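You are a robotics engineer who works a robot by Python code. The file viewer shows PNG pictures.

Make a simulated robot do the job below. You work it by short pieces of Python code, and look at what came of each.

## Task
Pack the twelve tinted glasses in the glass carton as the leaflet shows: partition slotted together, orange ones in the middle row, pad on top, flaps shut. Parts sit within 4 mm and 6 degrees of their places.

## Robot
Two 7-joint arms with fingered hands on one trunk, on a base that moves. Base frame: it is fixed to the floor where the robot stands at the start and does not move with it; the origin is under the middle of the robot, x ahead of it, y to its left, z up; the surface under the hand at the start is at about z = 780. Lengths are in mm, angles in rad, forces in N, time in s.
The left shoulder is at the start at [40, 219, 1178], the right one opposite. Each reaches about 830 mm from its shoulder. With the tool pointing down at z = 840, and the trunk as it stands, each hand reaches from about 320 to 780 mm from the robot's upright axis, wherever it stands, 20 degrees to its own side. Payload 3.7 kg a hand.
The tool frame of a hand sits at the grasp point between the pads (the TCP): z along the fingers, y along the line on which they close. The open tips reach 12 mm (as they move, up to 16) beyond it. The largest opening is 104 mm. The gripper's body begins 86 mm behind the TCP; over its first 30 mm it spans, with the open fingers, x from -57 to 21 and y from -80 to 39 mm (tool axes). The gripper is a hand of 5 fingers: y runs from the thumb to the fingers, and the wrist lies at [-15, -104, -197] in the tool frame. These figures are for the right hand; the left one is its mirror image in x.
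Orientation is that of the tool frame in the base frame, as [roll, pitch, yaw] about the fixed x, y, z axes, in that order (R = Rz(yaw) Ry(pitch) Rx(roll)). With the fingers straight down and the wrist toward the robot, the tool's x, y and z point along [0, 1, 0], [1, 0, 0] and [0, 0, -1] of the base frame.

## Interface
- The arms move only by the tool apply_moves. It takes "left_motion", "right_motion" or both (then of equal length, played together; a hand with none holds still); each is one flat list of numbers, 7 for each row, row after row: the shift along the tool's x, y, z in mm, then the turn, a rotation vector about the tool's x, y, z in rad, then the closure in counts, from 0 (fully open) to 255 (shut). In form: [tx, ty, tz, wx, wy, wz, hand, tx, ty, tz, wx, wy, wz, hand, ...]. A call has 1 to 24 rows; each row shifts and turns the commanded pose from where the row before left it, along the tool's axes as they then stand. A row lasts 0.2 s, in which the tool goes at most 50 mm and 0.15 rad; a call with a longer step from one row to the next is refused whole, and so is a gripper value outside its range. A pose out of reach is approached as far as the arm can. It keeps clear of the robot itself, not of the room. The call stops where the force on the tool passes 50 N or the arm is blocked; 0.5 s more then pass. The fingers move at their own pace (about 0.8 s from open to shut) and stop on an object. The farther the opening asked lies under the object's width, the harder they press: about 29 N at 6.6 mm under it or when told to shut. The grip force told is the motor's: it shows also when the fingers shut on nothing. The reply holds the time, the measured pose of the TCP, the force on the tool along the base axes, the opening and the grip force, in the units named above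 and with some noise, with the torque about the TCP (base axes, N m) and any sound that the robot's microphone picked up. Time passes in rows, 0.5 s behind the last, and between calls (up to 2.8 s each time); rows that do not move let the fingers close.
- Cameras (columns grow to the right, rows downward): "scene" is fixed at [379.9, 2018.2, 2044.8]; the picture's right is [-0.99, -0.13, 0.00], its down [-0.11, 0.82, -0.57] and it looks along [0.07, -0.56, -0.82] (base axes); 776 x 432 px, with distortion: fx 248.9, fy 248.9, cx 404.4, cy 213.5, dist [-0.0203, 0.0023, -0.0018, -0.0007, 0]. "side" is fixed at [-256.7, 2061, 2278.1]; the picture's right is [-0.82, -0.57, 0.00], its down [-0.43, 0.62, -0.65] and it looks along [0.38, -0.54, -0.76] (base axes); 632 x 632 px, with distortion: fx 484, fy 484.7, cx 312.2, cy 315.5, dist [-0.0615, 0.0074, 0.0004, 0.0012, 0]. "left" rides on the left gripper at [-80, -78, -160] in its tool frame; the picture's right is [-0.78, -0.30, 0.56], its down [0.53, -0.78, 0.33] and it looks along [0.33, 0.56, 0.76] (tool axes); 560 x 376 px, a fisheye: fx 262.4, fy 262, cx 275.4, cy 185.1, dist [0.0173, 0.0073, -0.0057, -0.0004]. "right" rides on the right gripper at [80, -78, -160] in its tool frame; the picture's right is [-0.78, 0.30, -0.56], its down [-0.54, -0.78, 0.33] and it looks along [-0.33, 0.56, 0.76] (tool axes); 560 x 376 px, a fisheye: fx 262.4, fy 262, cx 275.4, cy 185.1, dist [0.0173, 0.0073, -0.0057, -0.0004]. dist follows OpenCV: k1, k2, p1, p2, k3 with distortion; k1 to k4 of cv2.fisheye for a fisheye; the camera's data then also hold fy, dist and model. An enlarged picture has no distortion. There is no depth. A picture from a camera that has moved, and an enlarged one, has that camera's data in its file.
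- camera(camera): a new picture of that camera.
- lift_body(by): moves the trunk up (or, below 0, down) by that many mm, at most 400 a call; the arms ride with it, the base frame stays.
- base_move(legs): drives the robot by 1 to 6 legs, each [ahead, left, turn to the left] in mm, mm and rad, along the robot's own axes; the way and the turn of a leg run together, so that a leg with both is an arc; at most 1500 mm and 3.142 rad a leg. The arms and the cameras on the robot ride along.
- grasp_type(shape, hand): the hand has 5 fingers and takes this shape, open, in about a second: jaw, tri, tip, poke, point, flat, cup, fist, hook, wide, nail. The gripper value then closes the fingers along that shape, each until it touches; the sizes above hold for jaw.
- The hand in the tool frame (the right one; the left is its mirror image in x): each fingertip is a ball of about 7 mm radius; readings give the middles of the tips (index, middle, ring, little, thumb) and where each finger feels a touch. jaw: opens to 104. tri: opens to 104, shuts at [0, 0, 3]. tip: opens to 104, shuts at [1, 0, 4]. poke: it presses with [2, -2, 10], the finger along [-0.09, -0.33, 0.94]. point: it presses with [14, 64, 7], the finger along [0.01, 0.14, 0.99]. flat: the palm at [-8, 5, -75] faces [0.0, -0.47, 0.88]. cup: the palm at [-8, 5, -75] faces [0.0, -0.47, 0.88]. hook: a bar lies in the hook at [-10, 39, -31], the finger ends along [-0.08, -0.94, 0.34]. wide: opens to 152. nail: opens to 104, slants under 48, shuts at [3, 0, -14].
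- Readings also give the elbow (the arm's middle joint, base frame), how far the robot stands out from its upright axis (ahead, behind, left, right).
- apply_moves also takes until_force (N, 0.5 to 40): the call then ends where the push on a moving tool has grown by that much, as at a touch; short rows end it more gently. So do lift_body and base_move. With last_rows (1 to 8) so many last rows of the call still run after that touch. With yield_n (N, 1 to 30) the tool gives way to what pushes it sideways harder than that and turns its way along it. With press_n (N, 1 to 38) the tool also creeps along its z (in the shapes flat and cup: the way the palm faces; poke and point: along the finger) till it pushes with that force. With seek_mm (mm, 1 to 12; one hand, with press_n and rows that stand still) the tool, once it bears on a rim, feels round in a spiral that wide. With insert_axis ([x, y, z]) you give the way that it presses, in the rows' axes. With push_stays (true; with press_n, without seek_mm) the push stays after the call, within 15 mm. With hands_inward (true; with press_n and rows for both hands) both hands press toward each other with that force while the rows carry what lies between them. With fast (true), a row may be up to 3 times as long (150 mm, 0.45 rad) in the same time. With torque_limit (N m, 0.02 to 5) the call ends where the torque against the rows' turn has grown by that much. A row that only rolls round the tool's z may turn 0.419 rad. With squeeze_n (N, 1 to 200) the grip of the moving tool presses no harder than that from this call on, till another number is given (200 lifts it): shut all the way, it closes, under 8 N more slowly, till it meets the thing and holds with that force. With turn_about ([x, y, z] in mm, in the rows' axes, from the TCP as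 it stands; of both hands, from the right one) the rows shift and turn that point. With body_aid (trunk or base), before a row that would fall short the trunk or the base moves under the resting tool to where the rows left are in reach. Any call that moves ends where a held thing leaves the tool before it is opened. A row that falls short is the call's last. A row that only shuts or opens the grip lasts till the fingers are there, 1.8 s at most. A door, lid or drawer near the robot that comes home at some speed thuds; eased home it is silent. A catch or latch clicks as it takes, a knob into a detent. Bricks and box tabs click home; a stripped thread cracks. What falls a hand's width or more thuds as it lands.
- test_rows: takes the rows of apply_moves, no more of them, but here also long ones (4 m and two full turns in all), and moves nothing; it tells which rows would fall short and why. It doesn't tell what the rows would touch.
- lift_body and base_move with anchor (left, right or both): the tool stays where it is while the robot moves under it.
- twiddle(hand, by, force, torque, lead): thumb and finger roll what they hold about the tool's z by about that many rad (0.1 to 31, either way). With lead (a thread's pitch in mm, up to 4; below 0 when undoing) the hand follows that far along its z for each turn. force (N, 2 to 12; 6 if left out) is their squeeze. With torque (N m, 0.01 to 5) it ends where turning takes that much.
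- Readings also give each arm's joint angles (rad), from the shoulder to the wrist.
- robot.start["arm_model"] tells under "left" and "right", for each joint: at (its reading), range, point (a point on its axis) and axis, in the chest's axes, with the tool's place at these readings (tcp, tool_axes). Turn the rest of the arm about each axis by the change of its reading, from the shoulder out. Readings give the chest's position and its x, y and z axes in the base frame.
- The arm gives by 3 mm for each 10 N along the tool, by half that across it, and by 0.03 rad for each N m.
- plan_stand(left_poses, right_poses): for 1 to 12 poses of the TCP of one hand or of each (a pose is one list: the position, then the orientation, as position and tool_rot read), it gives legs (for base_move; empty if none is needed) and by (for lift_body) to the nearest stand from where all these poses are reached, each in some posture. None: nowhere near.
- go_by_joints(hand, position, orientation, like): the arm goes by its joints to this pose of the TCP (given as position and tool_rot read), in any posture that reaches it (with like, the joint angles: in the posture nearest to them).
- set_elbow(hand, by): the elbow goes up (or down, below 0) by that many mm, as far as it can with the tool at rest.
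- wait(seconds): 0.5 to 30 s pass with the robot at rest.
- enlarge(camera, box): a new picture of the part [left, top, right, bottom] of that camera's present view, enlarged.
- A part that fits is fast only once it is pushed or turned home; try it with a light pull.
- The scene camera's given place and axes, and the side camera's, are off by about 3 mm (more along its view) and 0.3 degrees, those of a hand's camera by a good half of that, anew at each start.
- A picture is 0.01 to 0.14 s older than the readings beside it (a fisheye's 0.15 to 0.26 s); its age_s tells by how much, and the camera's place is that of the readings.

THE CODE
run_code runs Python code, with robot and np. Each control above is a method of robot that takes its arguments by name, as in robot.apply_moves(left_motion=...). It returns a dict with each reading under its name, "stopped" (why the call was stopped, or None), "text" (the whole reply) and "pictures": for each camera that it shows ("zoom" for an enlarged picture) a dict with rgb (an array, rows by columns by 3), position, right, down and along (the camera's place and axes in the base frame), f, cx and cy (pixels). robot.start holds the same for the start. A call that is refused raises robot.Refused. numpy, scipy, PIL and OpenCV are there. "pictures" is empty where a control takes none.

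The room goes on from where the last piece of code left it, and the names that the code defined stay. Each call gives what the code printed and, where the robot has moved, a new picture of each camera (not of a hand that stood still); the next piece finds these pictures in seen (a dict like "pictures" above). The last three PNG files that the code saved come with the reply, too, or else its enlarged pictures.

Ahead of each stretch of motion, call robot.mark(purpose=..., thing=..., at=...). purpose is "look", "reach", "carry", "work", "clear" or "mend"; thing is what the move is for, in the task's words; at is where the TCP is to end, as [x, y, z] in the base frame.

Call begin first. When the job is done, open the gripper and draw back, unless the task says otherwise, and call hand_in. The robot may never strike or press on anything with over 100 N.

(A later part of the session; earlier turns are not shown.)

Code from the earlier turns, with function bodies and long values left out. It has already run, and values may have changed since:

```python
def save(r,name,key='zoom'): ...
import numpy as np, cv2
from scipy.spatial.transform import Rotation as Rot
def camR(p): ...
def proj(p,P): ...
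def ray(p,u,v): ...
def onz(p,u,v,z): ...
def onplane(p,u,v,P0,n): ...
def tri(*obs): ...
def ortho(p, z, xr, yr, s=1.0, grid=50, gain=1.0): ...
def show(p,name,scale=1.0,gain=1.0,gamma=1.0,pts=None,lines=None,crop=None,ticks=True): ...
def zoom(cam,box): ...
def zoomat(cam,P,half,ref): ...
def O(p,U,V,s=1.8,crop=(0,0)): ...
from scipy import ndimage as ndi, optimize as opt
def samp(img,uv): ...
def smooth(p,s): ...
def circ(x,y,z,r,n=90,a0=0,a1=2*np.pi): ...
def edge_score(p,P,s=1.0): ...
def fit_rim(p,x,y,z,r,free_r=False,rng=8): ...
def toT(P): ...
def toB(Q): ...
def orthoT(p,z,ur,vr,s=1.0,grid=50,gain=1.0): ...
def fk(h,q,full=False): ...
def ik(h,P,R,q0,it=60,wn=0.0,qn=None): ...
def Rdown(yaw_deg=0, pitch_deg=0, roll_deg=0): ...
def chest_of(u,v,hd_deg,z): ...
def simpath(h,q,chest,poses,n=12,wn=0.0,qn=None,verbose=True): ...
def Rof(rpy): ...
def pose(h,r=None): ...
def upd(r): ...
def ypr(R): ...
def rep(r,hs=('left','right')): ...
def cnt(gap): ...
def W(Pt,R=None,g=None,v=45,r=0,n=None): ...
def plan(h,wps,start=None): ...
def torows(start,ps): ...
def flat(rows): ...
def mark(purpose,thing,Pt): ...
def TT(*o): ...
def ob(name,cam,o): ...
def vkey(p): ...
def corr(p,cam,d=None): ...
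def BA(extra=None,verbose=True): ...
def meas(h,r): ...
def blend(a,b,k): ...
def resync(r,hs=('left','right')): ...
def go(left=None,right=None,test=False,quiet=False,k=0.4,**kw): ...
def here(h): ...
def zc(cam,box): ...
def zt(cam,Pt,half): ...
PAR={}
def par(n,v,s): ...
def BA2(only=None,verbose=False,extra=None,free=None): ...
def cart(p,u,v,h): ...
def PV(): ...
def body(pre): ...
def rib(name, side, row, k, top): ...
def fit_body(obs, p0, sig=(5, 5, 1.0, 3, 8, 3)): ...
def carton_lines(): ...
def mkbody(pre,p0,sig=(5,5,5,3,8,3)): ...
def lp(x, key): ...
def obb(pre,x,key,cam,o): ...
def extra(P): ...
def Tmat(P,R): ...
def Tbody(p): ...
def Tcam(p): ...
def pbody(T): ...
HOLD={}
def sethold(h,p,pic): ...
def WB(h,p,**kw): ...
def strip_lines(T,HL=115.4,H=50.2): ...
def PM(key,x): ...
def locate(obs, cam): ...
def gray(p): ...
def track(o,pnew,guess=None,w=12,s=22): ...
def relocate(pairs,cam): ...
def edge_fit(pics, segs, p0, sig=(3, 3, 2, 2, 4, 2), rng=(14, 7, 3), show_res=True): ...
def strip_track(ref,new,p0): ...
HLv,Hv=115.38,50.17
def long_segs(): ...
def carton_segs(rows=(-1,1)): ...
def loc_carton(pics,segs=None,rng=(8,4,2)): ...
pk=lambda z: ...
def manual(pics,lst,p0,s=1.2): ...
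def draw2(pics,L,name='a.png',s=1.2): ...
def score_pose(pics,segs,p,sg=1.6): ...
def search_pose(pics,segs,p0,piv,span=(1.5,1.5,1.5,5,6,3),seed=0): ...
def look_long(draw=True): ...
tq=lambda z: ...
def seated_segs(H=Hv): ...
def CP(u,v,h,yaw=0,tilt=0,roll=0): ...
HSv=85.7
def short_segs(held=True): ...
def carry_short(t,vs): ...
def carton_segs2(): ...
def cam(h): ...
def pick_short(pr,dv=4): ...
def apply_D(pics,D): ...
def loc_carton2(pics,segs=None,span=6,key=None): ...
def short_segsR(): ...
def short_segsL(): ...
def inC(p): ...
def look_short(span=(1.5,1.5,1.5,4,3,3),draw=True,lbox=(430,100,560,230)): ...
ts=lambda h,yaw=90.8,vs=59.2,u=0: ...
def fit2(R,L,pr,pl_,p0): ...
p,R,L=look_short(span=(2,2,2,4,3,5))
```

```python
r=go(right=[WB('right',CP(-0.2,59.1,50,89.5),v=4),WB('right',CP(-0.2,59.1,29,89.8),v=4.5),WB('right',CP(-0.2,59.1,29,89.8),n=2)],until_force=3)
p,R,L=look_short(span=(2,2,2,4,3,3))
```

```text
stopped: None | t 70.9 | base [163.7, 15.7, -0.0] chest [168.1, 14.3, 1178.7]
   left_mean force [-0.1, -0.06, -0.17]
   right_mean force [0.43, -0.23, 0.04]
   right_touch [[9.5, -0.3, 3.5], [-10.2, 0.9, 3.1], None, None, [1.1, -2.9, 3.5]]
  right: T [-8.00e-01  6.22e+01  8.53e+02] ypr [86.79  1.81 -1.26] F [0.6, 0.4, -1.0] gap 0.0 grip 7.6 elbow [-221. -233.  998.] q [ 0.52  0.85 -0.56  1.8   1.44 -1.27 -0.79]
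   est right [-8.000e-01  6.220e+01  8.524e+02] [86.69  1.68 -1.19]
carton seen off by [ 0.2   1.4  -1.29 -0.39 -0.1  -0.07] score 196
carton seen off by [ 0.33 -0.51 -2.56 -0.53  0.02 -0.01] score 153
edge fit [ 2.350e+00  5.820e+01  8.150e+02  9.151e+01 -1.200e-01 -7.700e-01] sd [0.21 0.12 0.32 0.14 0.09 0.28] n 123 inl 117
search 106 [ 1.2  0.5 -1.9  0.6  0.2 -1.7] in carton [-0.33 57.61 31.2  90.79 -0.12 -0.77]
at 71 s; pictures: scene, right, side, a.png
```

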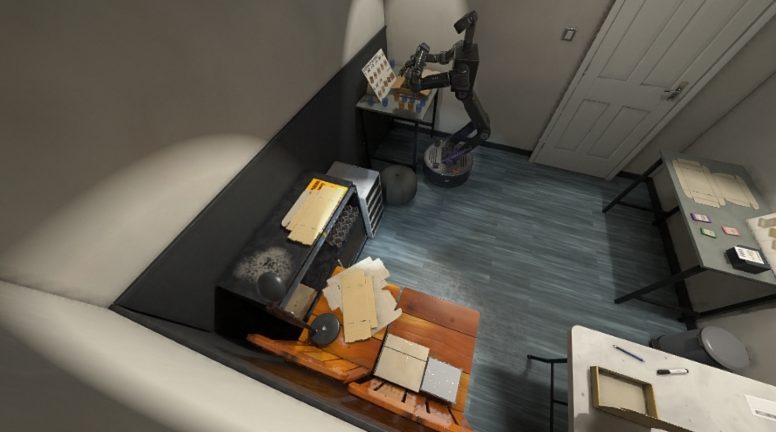

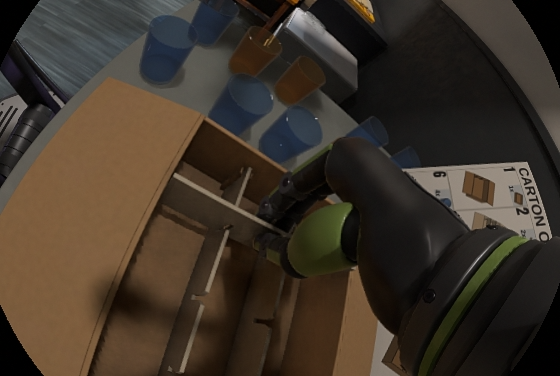

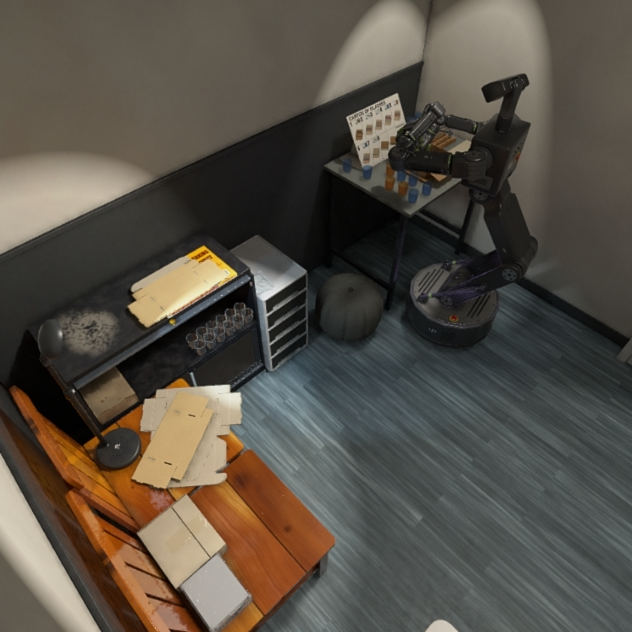

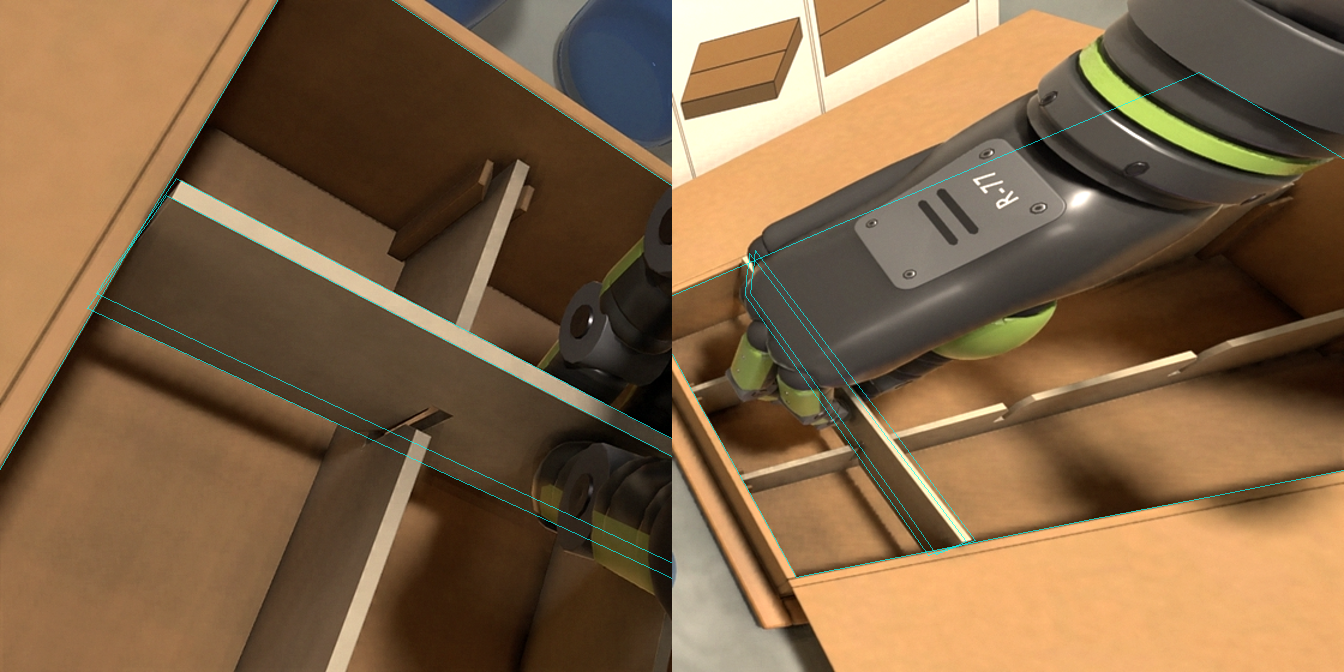

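```python
t=here('right')
r=go(right=[W(t+[0,0.3,-24],v=4),W(t+[0,0.3,-32.5],v=2),W(t+[0,0.3,-32.5],n=2)],until_force=4)
p,R,L=look_short(span=(2,2,2,4,3,3))
```

```text
stopped: stopped in row 14 (right hand): the force on the tool changed by as much as was asked; the commanded pose now lies on the row's line, as far along as the tool got | t 74.2 | base [163.7, 15.7, -0.0] chest [167.8, 14.4, 1178.7]
   left_mean force [0.1, 0.43, -0.54]
   right_mean force [-0.43, 0.24, 3.9]
   right_touch [[9.1, -1.5, 3.0], [-9.9, 1.3, 3.8], None, None, [0.8, -2.7, 2.3]]
  right: T [-3.000e-01  6.250e+01  8.225e+02] ypr [86.79  1.81 -1.26] F [-0.2, 0.1, 1.8] gap 0.0 grip 8.1 elbow [-229. -230.  990.] q [ 0.48  0.83 -0.58  1.75  1.42 -1.22 -0.85]
   est right [-3.000e-01  6.250e+01  8.225e+02] [86.79  1.81 -1.26]
carton seen off by [-0.03 -0.83 -1.05 -0.34 -0.23  0.07] score 153
carton seen off by [-1.09 -1.13  2.85 -0.55  0.08 -0.17] score 193
edge fit [ 3.2400e+00  6.1370e+01  7.8403e+02  9.1660e+01 -1.9000e-01 -4.0000e-01] sd [0.26 0.14 0.38 0.17 0.11 0.34] n 109 inl 104
search 101 [ 1.2 -0.4 -1.   0.8 -0.2  0. ] in carton [ 0.6  60.77  0.23 90.94 -0.19 -0.4 ]
at 74 s; pictures: scene, right, side, a.png
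```

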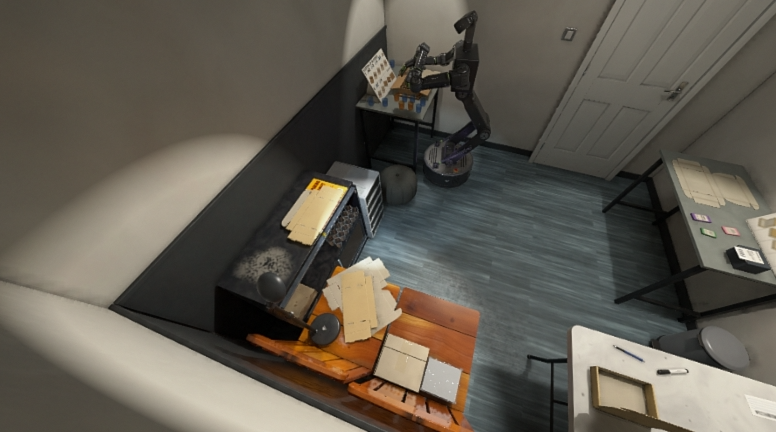

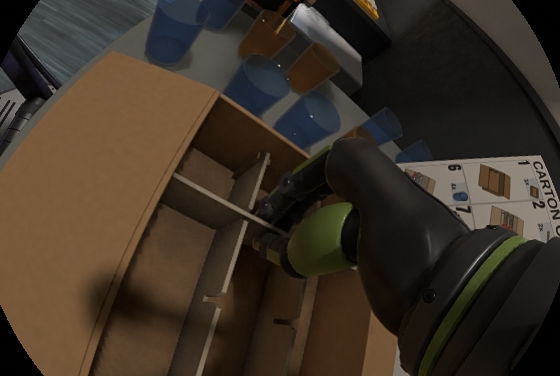

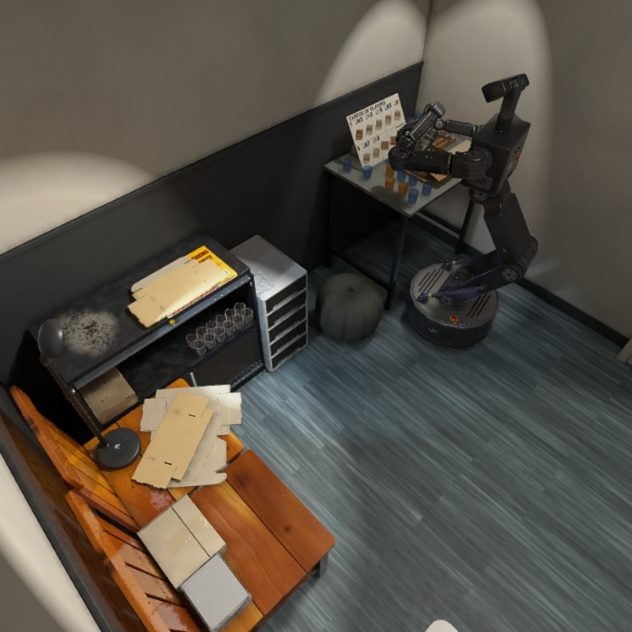

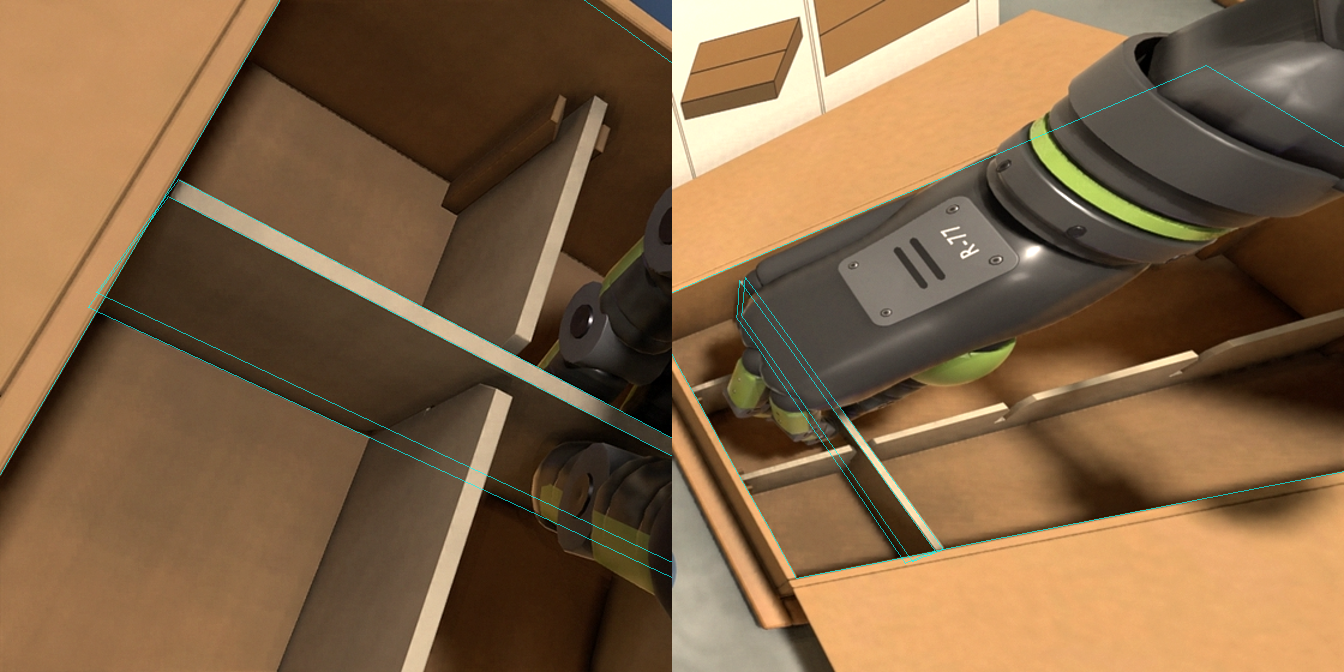

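```python
for k,v in dict(c_u=3.3,c_v=0.1,c_yaw=0.3,c_z=784.0).items(): PAR[k][0]=v
RS=Rdown(-1.5,3.5,0)
def release_and_reach(u):
    t=here('right'); mark('clear','short partition strip',[t[0],t[1],885])
    r=go(right=[W(t,g=cnt(16),n=2),W(t,n=1),W(t+[0,0,30],v=15)],quiet=True)
    mark('reach','short partition strip',[u,-280,827])
    r=go(right=[W([t[0],t[1],900],v=30,r=25),W([u,-280,900],RS,r=25),W([u,-280,862],v=18),W([u,-280,862],n=2)])
    a=zc('right',[150,150,280,280])
    S=short_segs(False); pr=search_pose([a],S[:2]+[S[4]],[u,-283.8,788.3,0.3,0,0],(0,0,0),span=(4,3,.3,.3,.3,.1))
    show(a,'a.png',1.0,gain=1.8,lines=strip_lines(Tbody(pr),HSv),ticks=False); return pr
pr=release_and_reach(133.5)
```

```text
stopped: None | t 80.4 | base [163.7, 15.7, -0.0] chest [168.2, 11.6, 1178.7]
   left_mean force [0.13, -0.07, -0.02]
   right_mean force [0.0, 0.2, -0.2]
  right: T [ 133.1 -280.5  861.9] ypr [-1.51  3.41  0.4 ] F [0.5, -1.2, 0.0] gap 16.3 grip 0.1 elbow [-279. -308. 1061.] q [ 0.27  1.18 -0.22  1.39  1.07 -0.87  0.18]
   est right [ 133.3 -280.2  862. ] [-1.5   3.47  0.16]
search 33.6 [-0.3 -0.8  0.2 -0.3  0.2  0.1]
edge fit [ 1.3335e+02 -2.8452e+02  7.8856e+02  2.9000e-01  2.3000e-01  3.0000e-02] sd [1.85 0.3  1.68 0.23 1.6  0.44] n 63 inl 63
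at 80 s; pictures: scene, right, side, a.png
```

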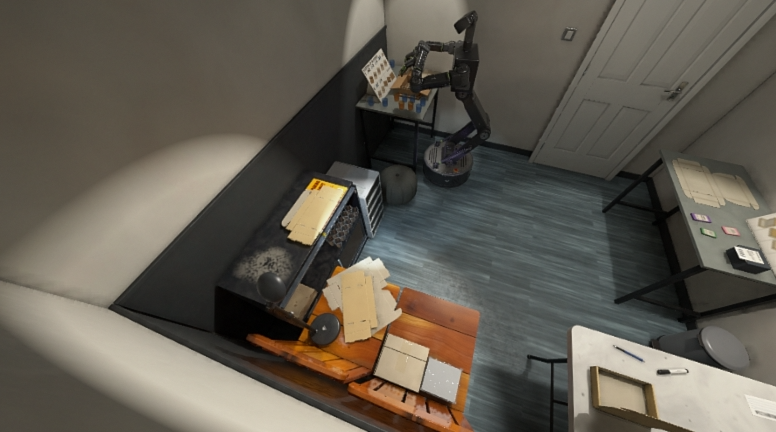

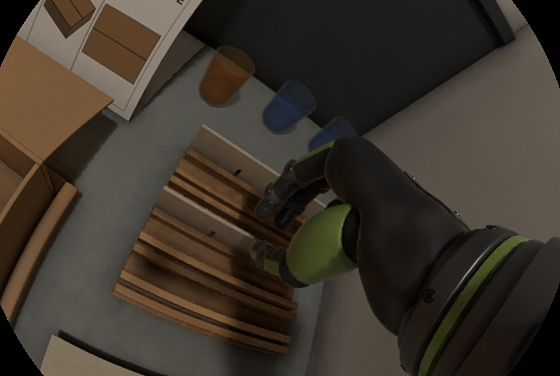

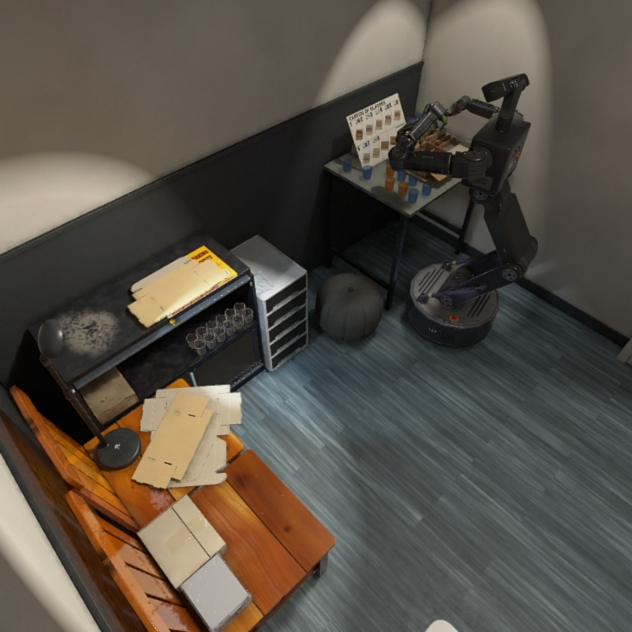

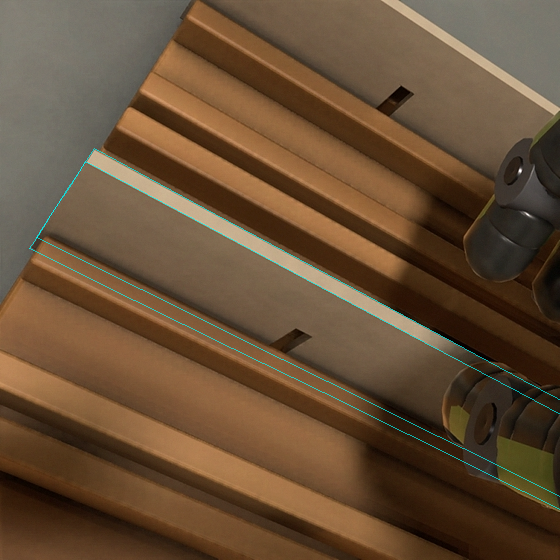

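```python
def pick_short(pr,dv=3):
    t=[pr[0]+0.3,pr[1]+dv,827]
    r=go(right=[W(t,RS,v=12)],until_force=5,quiet=True)
    if r['stopped']: rep(r,('right',)); return None
    r=go(right=[W(t,g=255,n=2),W(t,n=2)],squeeze_n=8)
    sethold('right',[pr[0],pr[1],788.5,pr[3],0,0],cam('right'))
    return t
t=pick_short(pr)
if t:
    r=carry_short(t,0.5); p,R,L=look_short(span=(2,2,2,12,7,4),lbox=(440,90,560,220))
```

```text
stopped: None | t 84.9 | base [163.7, 15.7, -0.0] chest [168.2, 11.6, 1178.7]
   left_mean force [0.06, -0.18, -0.1]
   right_mean force [-0.03, 0.01, 0.09]
   right_touch [[8.0, 0.7, 3.1], [-9.0, 0.4, 3.1], None, None, [0.7, -1.2, 3.1]]
  right: T [ 134.6 -280.7  827.5] ypr [-1.48  3.53 -0.11] F [0.0, -0.4, 0.1] gap 2.1 grip 7.9 elbow [-278. -298. 1045.] q [ 0.26  1.12 -0.24  1.33  1.03 -0.81  0.16]
   est right [ 134.  -281.2  827.2] [-1.49  3.52 -0.07]
stopped: None | t 89.5 | base [163.7, 15.7, -0.0] chest [167.3, 13.5, 1178.7]
   left_mean force [-0.17, 0.14, -0.36]
   right_mean force [-0.05, -0.04, -0.18]
   right_touch [[7.7, 0.8, 3.4], [-8.3, 0.9, 2.7], None, None, [-0.3, -2.1, 3.4]]
  right: T [1.000e-01 3.000e-01 9.002e+02] ypr [88.53  3.36 -0.17] F [-0.4, 0.8, 0.2] gap 1.0 grip 8.3 elbow [-235. -267. 1028.] q [ 0.5   0.98 -0.4   1.79  1.65 -1.38 -0.91]
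   est right [  0.    0.9 899.3] [88.53  3.45 -0.11]
carton seen off by [ 0.96  1.91 -0.33  0.1  -0.05  0.09] score 223
carton seen off by [ 0.03 -0.15  0.41 -0.02 -0.18  0.24] score 179
edge fit [ 1.3000e+00 -3.5100e+00  8.5892e+02  8.6440e+01 -2.6000e-01  1.8100e+00] sd [0.11 0.27 0.59 0.11 0.13 0.19] n 116 inl 108
search 85 [-1.9  0.4 -2.  -2.4 -0.3  3.1] in carton [-2.02 -3.6  74.92 86.14 -0.26  1.81]
at 90 s; pictures: scene, right, side, a.png
```

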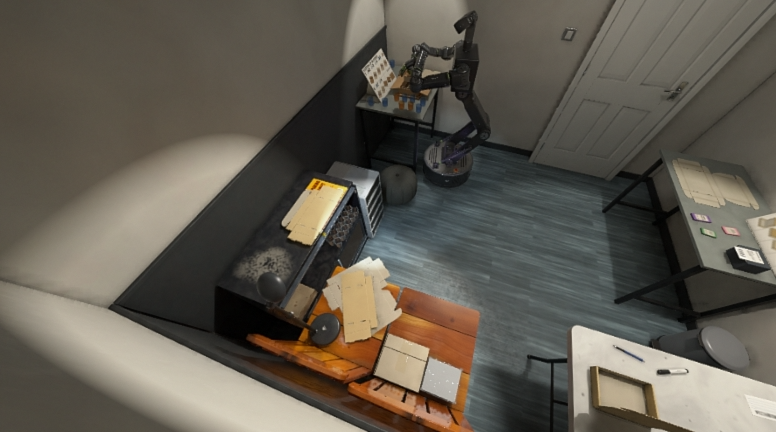

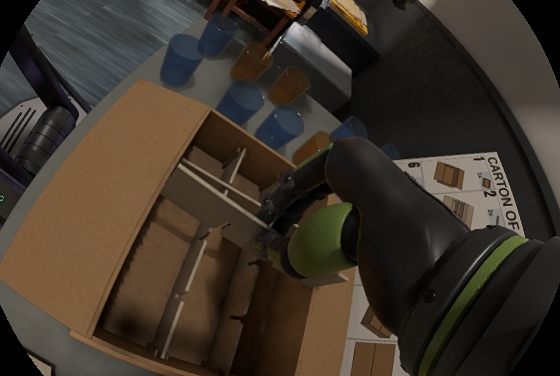

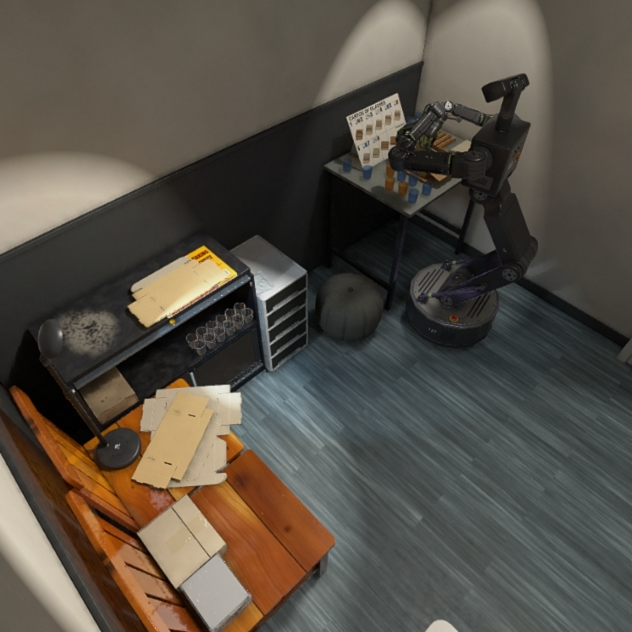

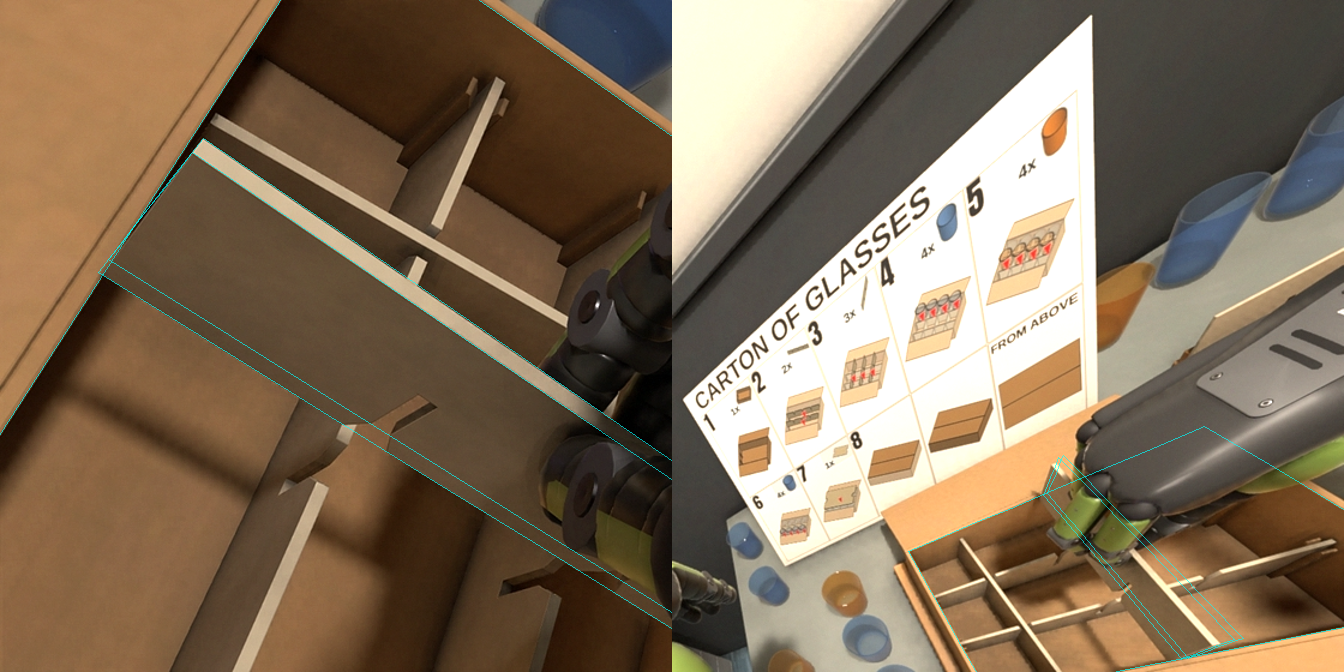

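```python
L=loc_carton2([zc('left',[430,100,560,230])],key='l',span=4)
Rb=apply_D([zc('right',[275,235,365,325])],Tcam(R[0])@np.linalg.inv(Tcam(zc('right',[145,135,285,275]))))
draw2([Rb[0],L[0]],[]); show(R[0],'b.png',1.2,gain=2.2,ticks=False)
```

```text
carton seen off by [-0.48 -0.31  1.27 -0.02  0.03  0.06] score 209
at 90 s; pictures: a.png, b.png
```

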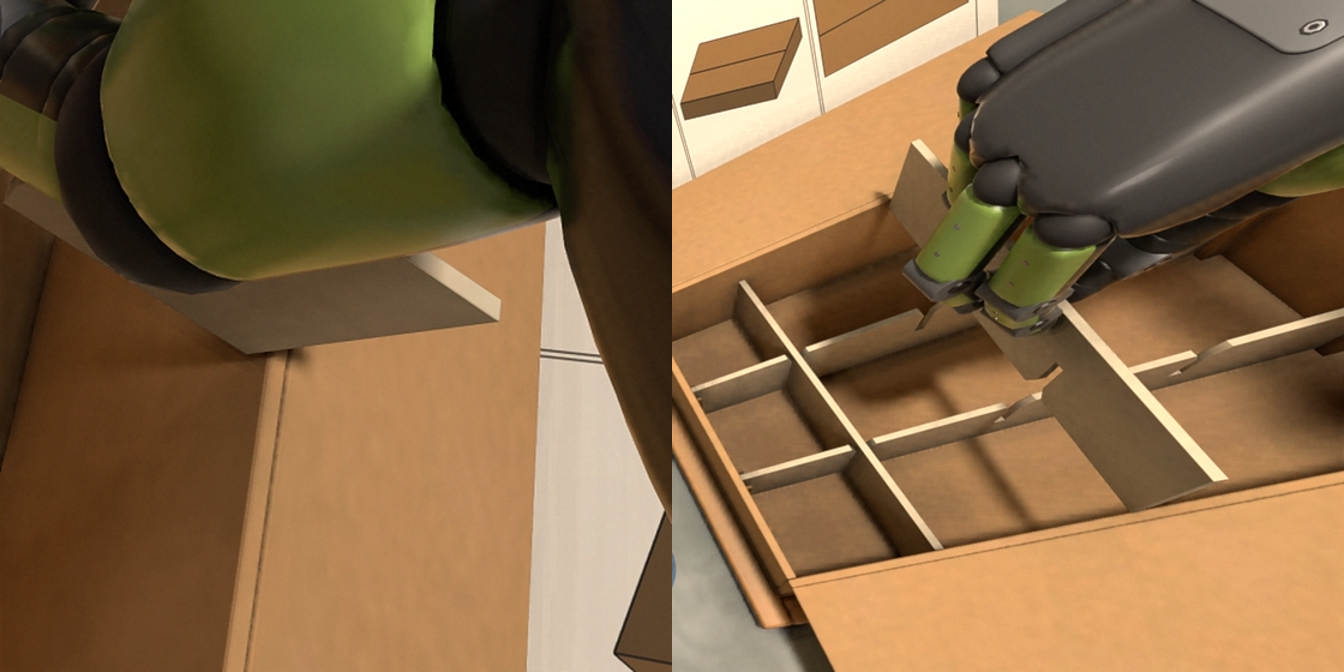

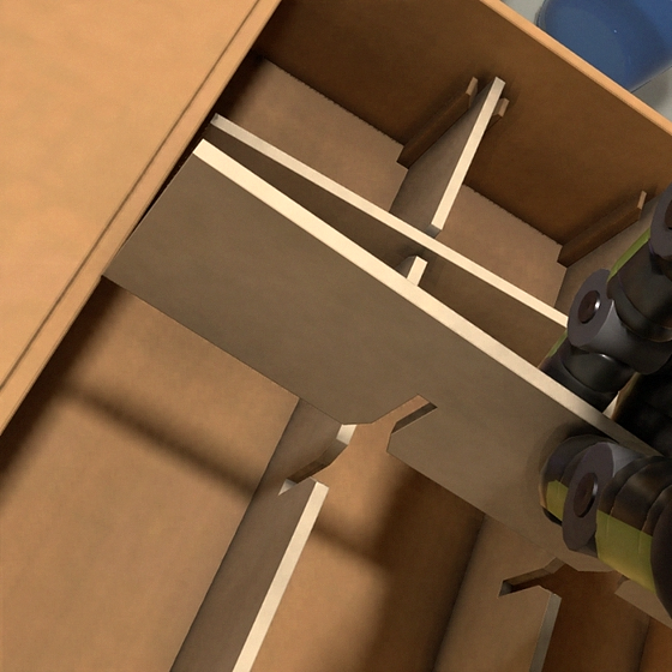

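```python
def edge_fit2(PS,p0,sig=(1,1,1,1,1,1),rng=(3,2)):
    p=np.array(p0,float); p0=p.copy(); sig=np.array(sig,float)
    def pl(p,Q): return toB(p[:3]+Rot.from_euler('ZYX',p[3:],degrees=True).apply(Q))
    for w in rng:
        M=[]
        for k,(pic,segs) in enumerate(PS):
            g=gray(pic); h_,w_=g.shape
            for a,b,pol in segs:
                a=np.array(a,float); b=np.array(b,float); n=max(3,int(np.linalg.norm(b-a)/2.5)); Q=a+(b-a)*np.linspace(.08,.92,n)[:,None]
                uv=proj(pic,pl(p,Q)); t=proj(pic,pl(p,Q+(b-a)*1e-3))-uv; t/=np.linalg.norm(t,axis=1)[:,None]; nr=np.stack([t[:,1],-t[:,0]],1)
                ok=(uv[:,0]>w+2)&(uv[:,0]<w_-w-3)&(uv[:,1]>w+2)&(uv[:,1]<h_-w-3); s=np.arange(-w,w+.01,.25)
                for i in np.where(ok)[0]:
                    pr=ndi.map_coordinates(g,[uv[i,1]+s*nr[i,1],uv[i,0]+s*nr[i,0]],order=1); d=np.gradient(pr)*4; d=d*pol if pol else np.abs(d); j=d.argmax()
                    if d[j]>0.025 and 0<j<len(s)-1: M.append((k,Q[i],uv[i]+s[j]*nr[i],nr[i]))
        ks=np.array([m[0] for m in M]); Qs=np.array([m[1] for m in M]); U=np.array([m[2] for m in M]); N=np.array([m[3] for m in M])
        def res(p):
            X=pl(p,Qs); uv=np.zeros_like(U)
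            for k,(pic,_) in enumerate(PS):
                if (ks==k).any(): uv[ks==k]=proj(pic,X[ks==k])
            e=((uv-U)*N).sum(1); c=0.7
            return np.concatenate([np.sign(e)*c*np.sqrt(np.log1p((e/c)**2))/0.8,(p-p0)/sig])
        sol=opt.least_squares(res,p); p=sol.x
    print('n per pic',[int((ks==k).sum()) for k in range(len(PS))],'inl',int((np.abs(sol.fun[:-6])<0.8).sum())); return p
def segsFar(): return [((-1.5,-55,0),(-1.5,-HSv,0),0),((-1.5,-HSv,2),(-1.5,-HSv,Hv),0),((-1.5,-70,Hv),(-1.5,-HSv,Hv),1),((1.5,-70,Hv),(1.5,-HSv,Hv),0)]
def short_segsL():
    return [((-1.5,HSv,Hv),(-1.5,28,Hv),-1),((1.5,HSv,Hv),(1.5,28,Hv),1),((-1.5,-62,Hv),(-1.5,-HSv,Hv),-1),((1.5,-62,Hv),(1.5,-HSv,Hv),1),((1.5,82,0),(1.5,36,0),0),((1.5,-HSv,6),(1.5,-HSv,Hv),0)]
ob_=[(m,O(R[0],*q,1.2),w) for m,q,w in zip([(-1.5,HSv,Hv),(1.5,HSv,Hv),(-1.5,HSv,0),(-1.5,27.4,25.8),(-1.5,31.4,25.8)],[(193,154),(203,138),(103,276),(437,406),(419,395)],(1,1,.5,.5,.5))]
ob_+=[((-1.5,-HSv,0),O(Rb[0],248,354,1.2),.5),((-1.5,-HSv,Hv),O(Rb[0],499,321,1.2)),((1.5,-HSv,Hv),O(Rb[0],500,301,1.2)),((0,HSv,Hv),O(L[0],1221-672,480,1.2)),((0,-HSv,Hv),O(L[0],916-672,141,1.2))]
p,_=fit_body(ob_,p,(8,8,8,8,8,5)); print(inC(p).round(2))
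def ends(p): return [(np.linalg.inv(Tbody(CP(0,0,0)))@Tbody(p)@np.array([0,y,0,1]))[:3].round(1) for y in(HSv,-HSv)]
print(score_pose(L,short_segsL(),p,1.2),score_pose(L,[(a,b,-c) for a,b,c in short_segsL()],p,1.2))
p=edge_fit2([(R[0],short_segsR()),(Rb[0],segsFar()),(L[0],short_segsL())],p); print(inC(p).round(2),ends(p)); sethold('right',p,R[0])
```

```text
pose [ 2.3100e+00 -6.3000e-01  8.5227e+02  8.5850e+01  1.0700e+00  7.7000e-01] sd [0.11 0.28 0.17 0.07 0.33 0.11] res [1.1 1.4 0.5 0.8 0.8 1.2 1.2 1.3 0.6 4.1]
[-1.   -0.73 68.27 85.55  1.07  0.77]
-10.82656581138143 50.50785089760514
n per pic [133, 40, 30] inl 179
[-1.15 -0.9  68.58 85.5   1.08  0.64] [array([-86.6,   5.8,  69.5]), array([84.3, -7.6, 67.6])]
at 90 s; pictures: none, as the robot has not moved
```

```python
def short_segsL():
    return [((-1.5,HSv,Hv),(-1.5,28,Hv),1),((1.5,HSv,Hv),(1.5,28,Hv),-1),((-1.5,-62,Hv),(-1.5,-HSv,Hv),1),((1.5,-62,Hv),(1.5,-HSv,Hv),-1),((1.5,82,0),(1.5,36,0),0),((1.5,-HSv,6),(1.5,-HSv,Hv),0)]
def look_short(span=(2,2,4,5,3,3),draw=True,lbox=(430,100,560,230)):
    raw=[zc('right',b) for b in ([145,135,285,275],[100,230,260,376],[230,180,370,320],[275,235,365,325])]
    R=loc_carton2(raw[:3],key='r90',span=4); Rb=apply_D(raw[3:],Tcam(R[0])@np.linalg.inv(Tcam(raw[0])))
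    L=loc_carton2([zc('left',list(lbox))],key='l',span=4)
    p0=pbody(Tcam(R[0])@HOLD['rightc']); T0=Tbody(p0); Pv=Tmat(np.array([0,4,37.]),np.eye(3))
    def mk(x): return pbody(T0@Pv@Tmat(x[:3],Rot.from_euler('ZYX',x[3:],degrees=True).as_matrix())@np.linalg.inv(Pv))
    s=opt.differential_evolution(lambda x:-score_pose(R[:1],short_segsR(),mk(x),2.5)-score_pose(L,short_segsL(),mk(x),1.6)-score_pose(Rb,segsFar(),mk(x),3),[(-a,a) for a in span],popsize=22,maxiter=70,tol=1e-3,seed=0,polish=False)
    p=edge_fit2([(R[0],short_segsR()),(Rb[0],segsFar()),(L[0],short_segsL())],mk(s.x),rng=(4,2.5,2)); print('search',round(-s.fun),s.x.round(1),'in carton',inC(p).round(2),ends(p))
    sethold('right',p,R[0]); print('strip bottom below TCP',HOLD['right'][2,3].round(1))
    if draw: draw2([R[0],L[0]],strip_lines(Tbody(p),HSv)+carton_lines()[:1])
    return p,R,L
r=go(right=[WB('right',CP(0.2,0,69.5,88,0.5,0.5),n=2),WB('right',CP(0.1,0.5,55,90),n=4),WB('right',CP(0.1,0.5,55,90),n=2)],until_force=3)
p,R,L=look_short()
```

```text
stopped: None | t 91.3 | base [163.7, 15.7, -0.0] chest [167.4, 13.5, 1178.7]
   left_mean force [-0.11, 0.26, 0.02]
   right_mean force [-0.02, 0.06, -0.14]
   right_touch [[8.2, 0.9, 2.9], [-8.5, 0.7, 2.3], None, None, [0.0, -1.9, 2.7]]
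  right: T [2.000e-01 1.600e+00 8.856e+02] ypr [93.16  4.56 -0.69] F [-0.6, -0.2, 0.3] gap 1.0 grip 8.0 elbow [-232. -259. 1020.] q [ 0.5   0.95 -0.42  1.73  1.67 -1.41 -1.03]
   est right [5.000e-01 1.400e+00 8.857e+02] [93.11  4.52 -0.76]
carton seen off by [ 1.27 -0.49  0.73  0.25 -0.22 -0.  ] score 225
carton seen off by [-0.63 -0.77  2.35 -0.1   0.1  -0.31] score 196
n per pic [130, 26, 91] inl 234
search 150 [ 0.3  0.1 -0.6  0.1  0.3  0. ] in carton [ 0.71  0.55 53.31 90.15  0.24  0.67] [array([-85. ,   0.3,  54.3]), array([86.4,  0.8, 52.3])]
strip bottom below TCP 48.2
at 91 s; pictures: scene, right, side, a.png
```

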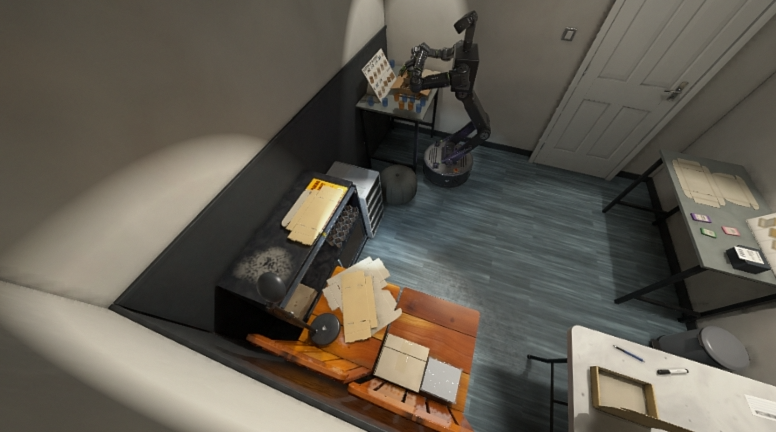

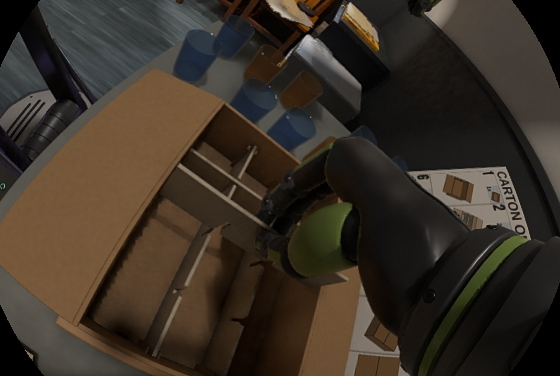

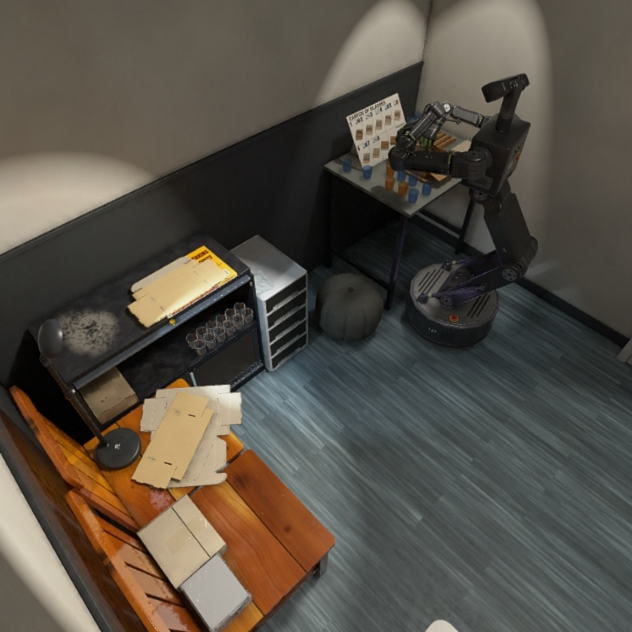

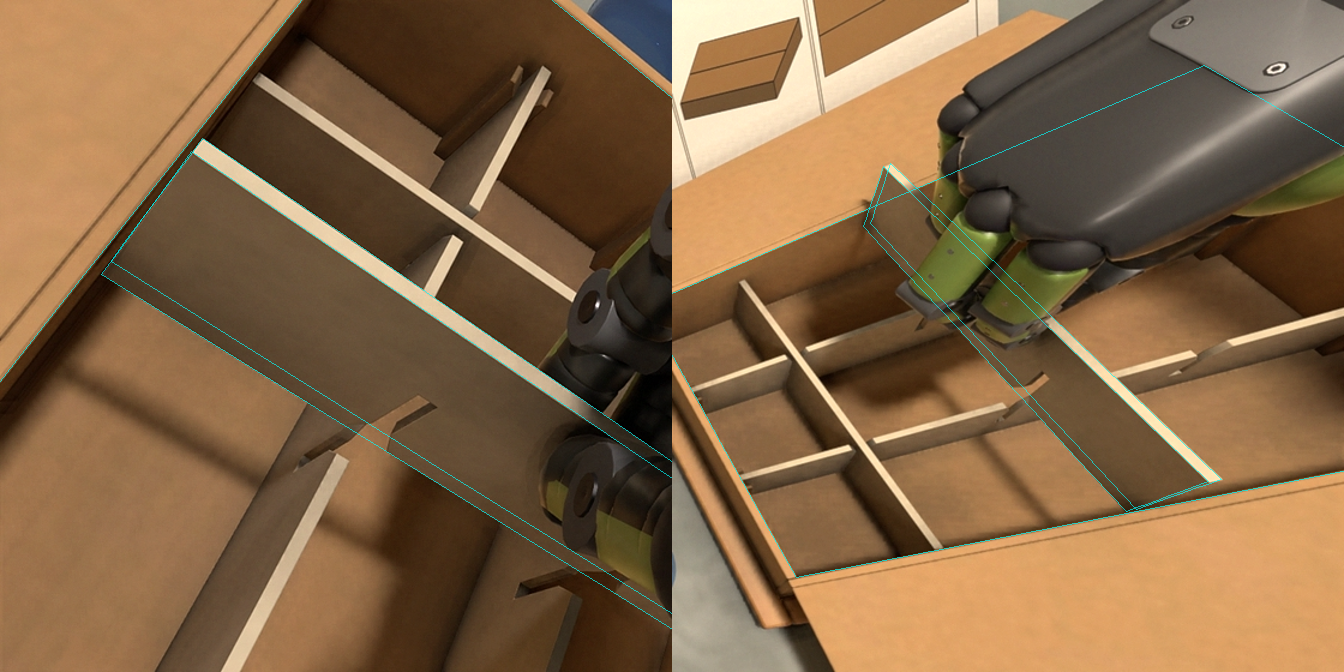

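```python
tq=lambda h:CP(0.2,0.5,h,90.3,0.1,0.3)
r=go(right=[WB('right',tq(30),v=5),WB('right',tq(6),v=4),WB('right',tq(-2.5),v=2),WB('right',tq(-2.5),n=2)],until_force=4)
p,R,L=look_short(span=(2,2,4,2,2,2))
```

```text
stopped: None | t 95.8 | base [163.7, 15.7, -0.0] chest [167.1, 13.7, 1178.8]
   left_mean force [-0.01, -0.07, 0.08]
   right_mean force [-0.23, -0.01, 0.82]
   right_touch [[8.3, 1.0, 2.5], [-9.0, 1.7, 2.5], None, None, [0.3, -1.8, 3.1]]
  right: T [1.000e-01 7.000e-01 8.306e+02] ypr [93.2   4.62 -1.15] F [0.7, -0.2, 1.7] gap 1.1 grip 8.2 elbow [-243. -253. 1002.] q [ 0.41  0.91 -0.44  1.66  1.62 -1.32 -1.15]
   est right [-2.000e-01  1.000e+00  8.301e+02] [93.26  4.64 -1.14]
carton seen off by [-0.67  1.22 -1.48  0.09 -0.29 -0.01] score 185
carton seen off by [-0.52 -0.42  1.48 -0.04 -0.01 -0.01] score 228
n per pic [116, 36, 98] inl 229
search 155 [ 0.3 -0.8  0.1 -0.2  0.  -0.2] in carton [ 1.300e+00  3.000e-01 -1.030e+00  8.998e+01 -9.000e-02 -2.000e-02] [array([-84.4,   0.3,  -1.1]), array([87. ,  0.3, -1. ])]
strip bottom below TCP 47.0
at 96 s; pictures: scene, right, side, a.png
```

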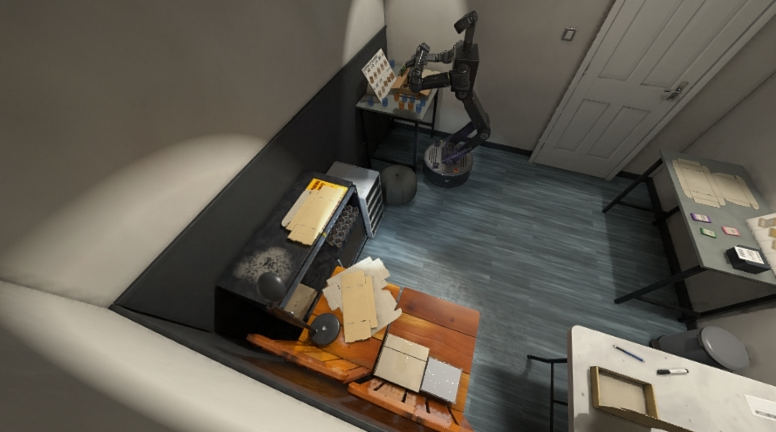

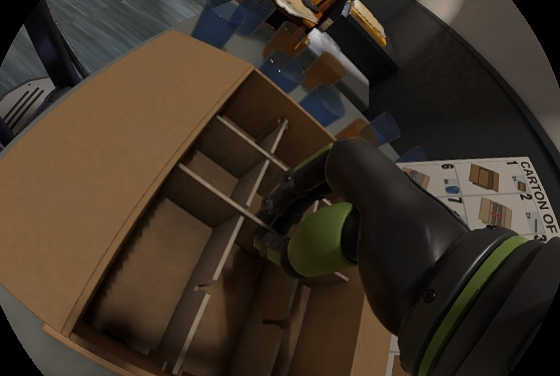

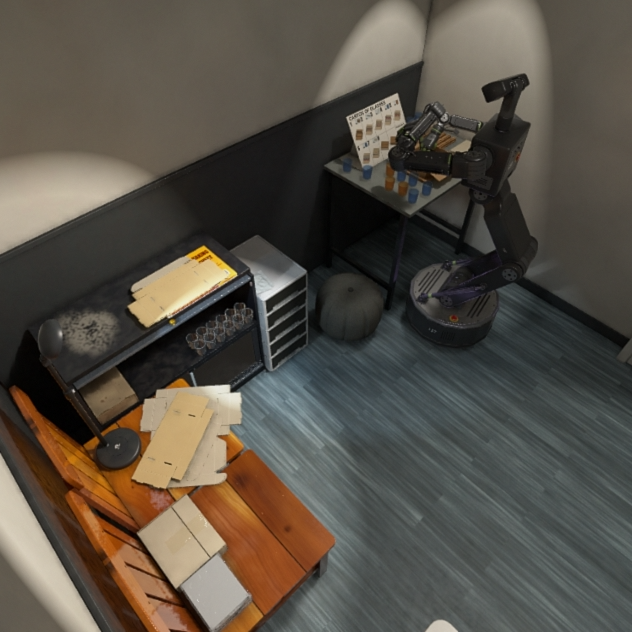

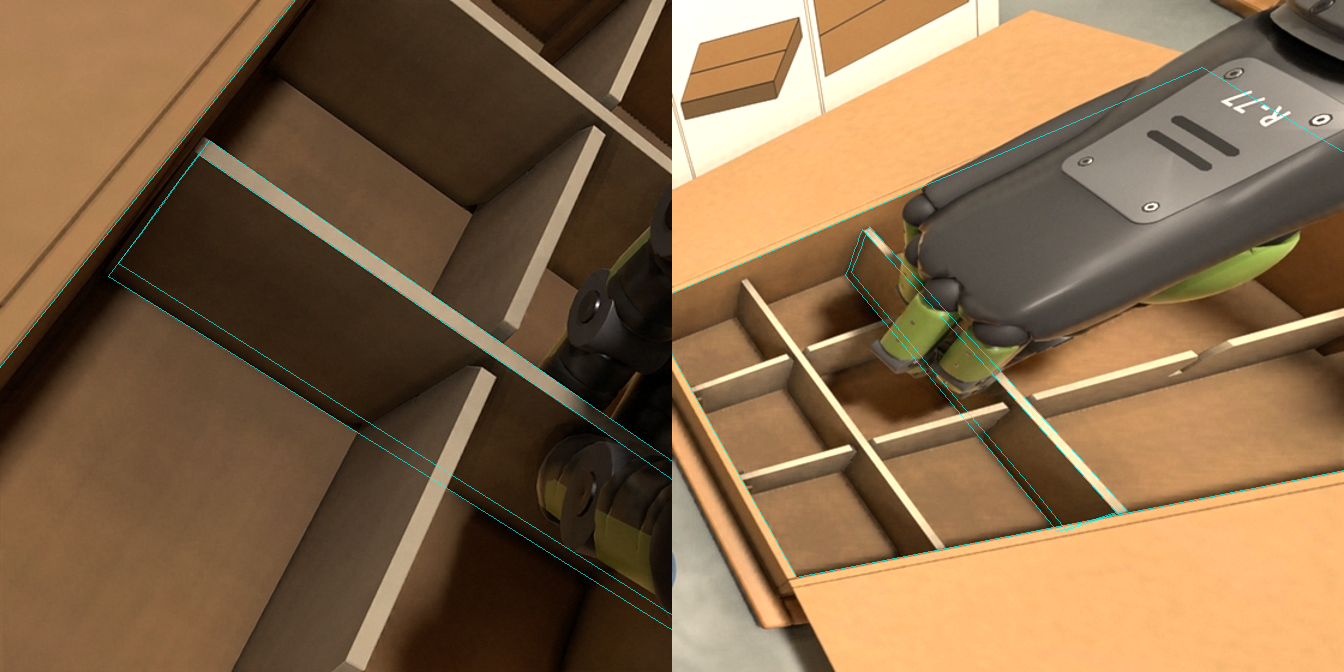

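```python
RS=Rdown(0.8,4,-0.3)
pr=release_and_reach(205.3)
def pick_short(pr,dv=3):
    t=[pr[0]+0.5,pr[1]+dv,825.5]
    r=go(right=[W(t,RS,v=12)],until_force=5,quiet=True)
    if r['stopped']: rep(r,('right',)); return None
    r=go(right=[W(t,g=255,n=2),W(t,n=2)],squeeze_n=9)
    sethold('right',[pr[0],pr[1],788.5,pr[3],0,0],cam('right'))
    return t
def carry_short(t,vs):
    ts=lambda h,yaw=90.0:CP(0,vs,h,yaw)
    mark('carry','short partition strip',toT(WB('right',ts(0))['P']))
    return go(right=[W([t[0],t[1],850],v=8,r=5),W([t[0],t[1],920],v=30,r=25),WB('right',CP(0,vs-8,96,82),r=12),WB('right',ts(84,88.5),n=2,r=1),WB('right',ts(79),n=2),WB('right',ts(79),n=2)])
if abs(pr[0]-205.3)<3 and abs(pr[1]+284)<3:
    t=pick_short(pr)
    if t:
        r=carry_short(t,-58.3); p,R,L=look_short(span=(2,2,9,10,6,4))
```

```text
stopped: None | t 102.3 | base [163.7, 15.7, -0.0] chest [168.2, 12.2, 1178.5]
   left_mean force [0.04, 0.16, -0.16]
   right_mean force [-0.05, 0.02, -0.1]
  right: T [ 206.3 -280.3  862.2] ypr [ 1.06  3.87 -0.34] F [-0.6, 1.0, -0.3] gap 17.8 grip 0.0 elbow [-206. -257. 1046.] q [ 0.69  0.96 -0.36  0.99  1.03 -0.92 -0.12]
   est right [ 205.7 -280.1  862.1] [ 0.9   3.95 -0.32]
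search 34.3 [ 1.9 -0.6 -0.1  0.1  0.   0.1]
edge fit [ 2.0679e+02 -2.8438e+02  7.8788e+02  4.1000e-01  5.9000e-01  1.8000e-01] sd [1.83 0.27 1.68 0.23 1.53 0.42] n 61 inl 61
stopped: None | t 106.7 | base [163.7, 15.7, -0.0] chest [168.3, 12.1, 1178.5]
   left_mean force [0.25, 0.19, 0.21]
   right_mean force [-0.06, 0.48, -0.07]
   right_touch [[8.5, 1.0, 2.7], [-8.4, 0.8, 3.0], None, None, [0.0, -1.8, 2.9]]
  right: T [ 207.  -282.1  825.4] ypr [ 1.    3.87 -0.29] F [-0.2, -0.1, -0.2] gap 1.1 grip 9.2 elbow [-204. -242. 1037.] q [ 0.67  0.91 -0.37  0.9   1.04 -0.85 -0.19]
   est right [ 207.2 -281.7  825.5] [ 0.92  3.92 -0.26]
stopped: None | t 111.2 | base [163.7, 15.7, -0.0] chest [167.9, 12.6, 1178.4]
   left_mean force [-0.02, -0.05, 0.23]
   right_mean force [0.43, -0.29, 0.13]
   right_touch [[9.7, 0.4, 2.8], [-9.3, 0.7, 2.9], None, None, [-0.5, -1.9, 2.9]]
  right: T [  1.7 -55.9 898.5] ypr [90.58  4.22 -0.75] F [0.1, 0.1, -0.4] gap 2.0 grip 9.2 elbow [-254. -282. 1043.] q [ 0.41  1.06 -0.3   1.69  1.76 -1.43 -1.11]
   est right [  1.2 -57.  899.4] [90.72  4.04 -0.46]
carton seen off by [-0.21 -0.32 -1.61  0.12 -0.31 -0.21] score 209
carton seen off by [-0.27 -0.49  1.41 -0.03 -0.03 -0.11] score 250
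n per pic [121, 17, 40] inl 172
search 117 [ 1.2  0.9 -3.4  0.7  1.2  0.8] in carton [  0.19 -57.36  77.5   90.14   1.27   0.83] [array([-85.5, -57.5,  78.7]), array([ 85.9, -57.2,  76.3])]
strip bottom below TCP 37.8
at 111 s; pictures: scene, right, side, a.png
```

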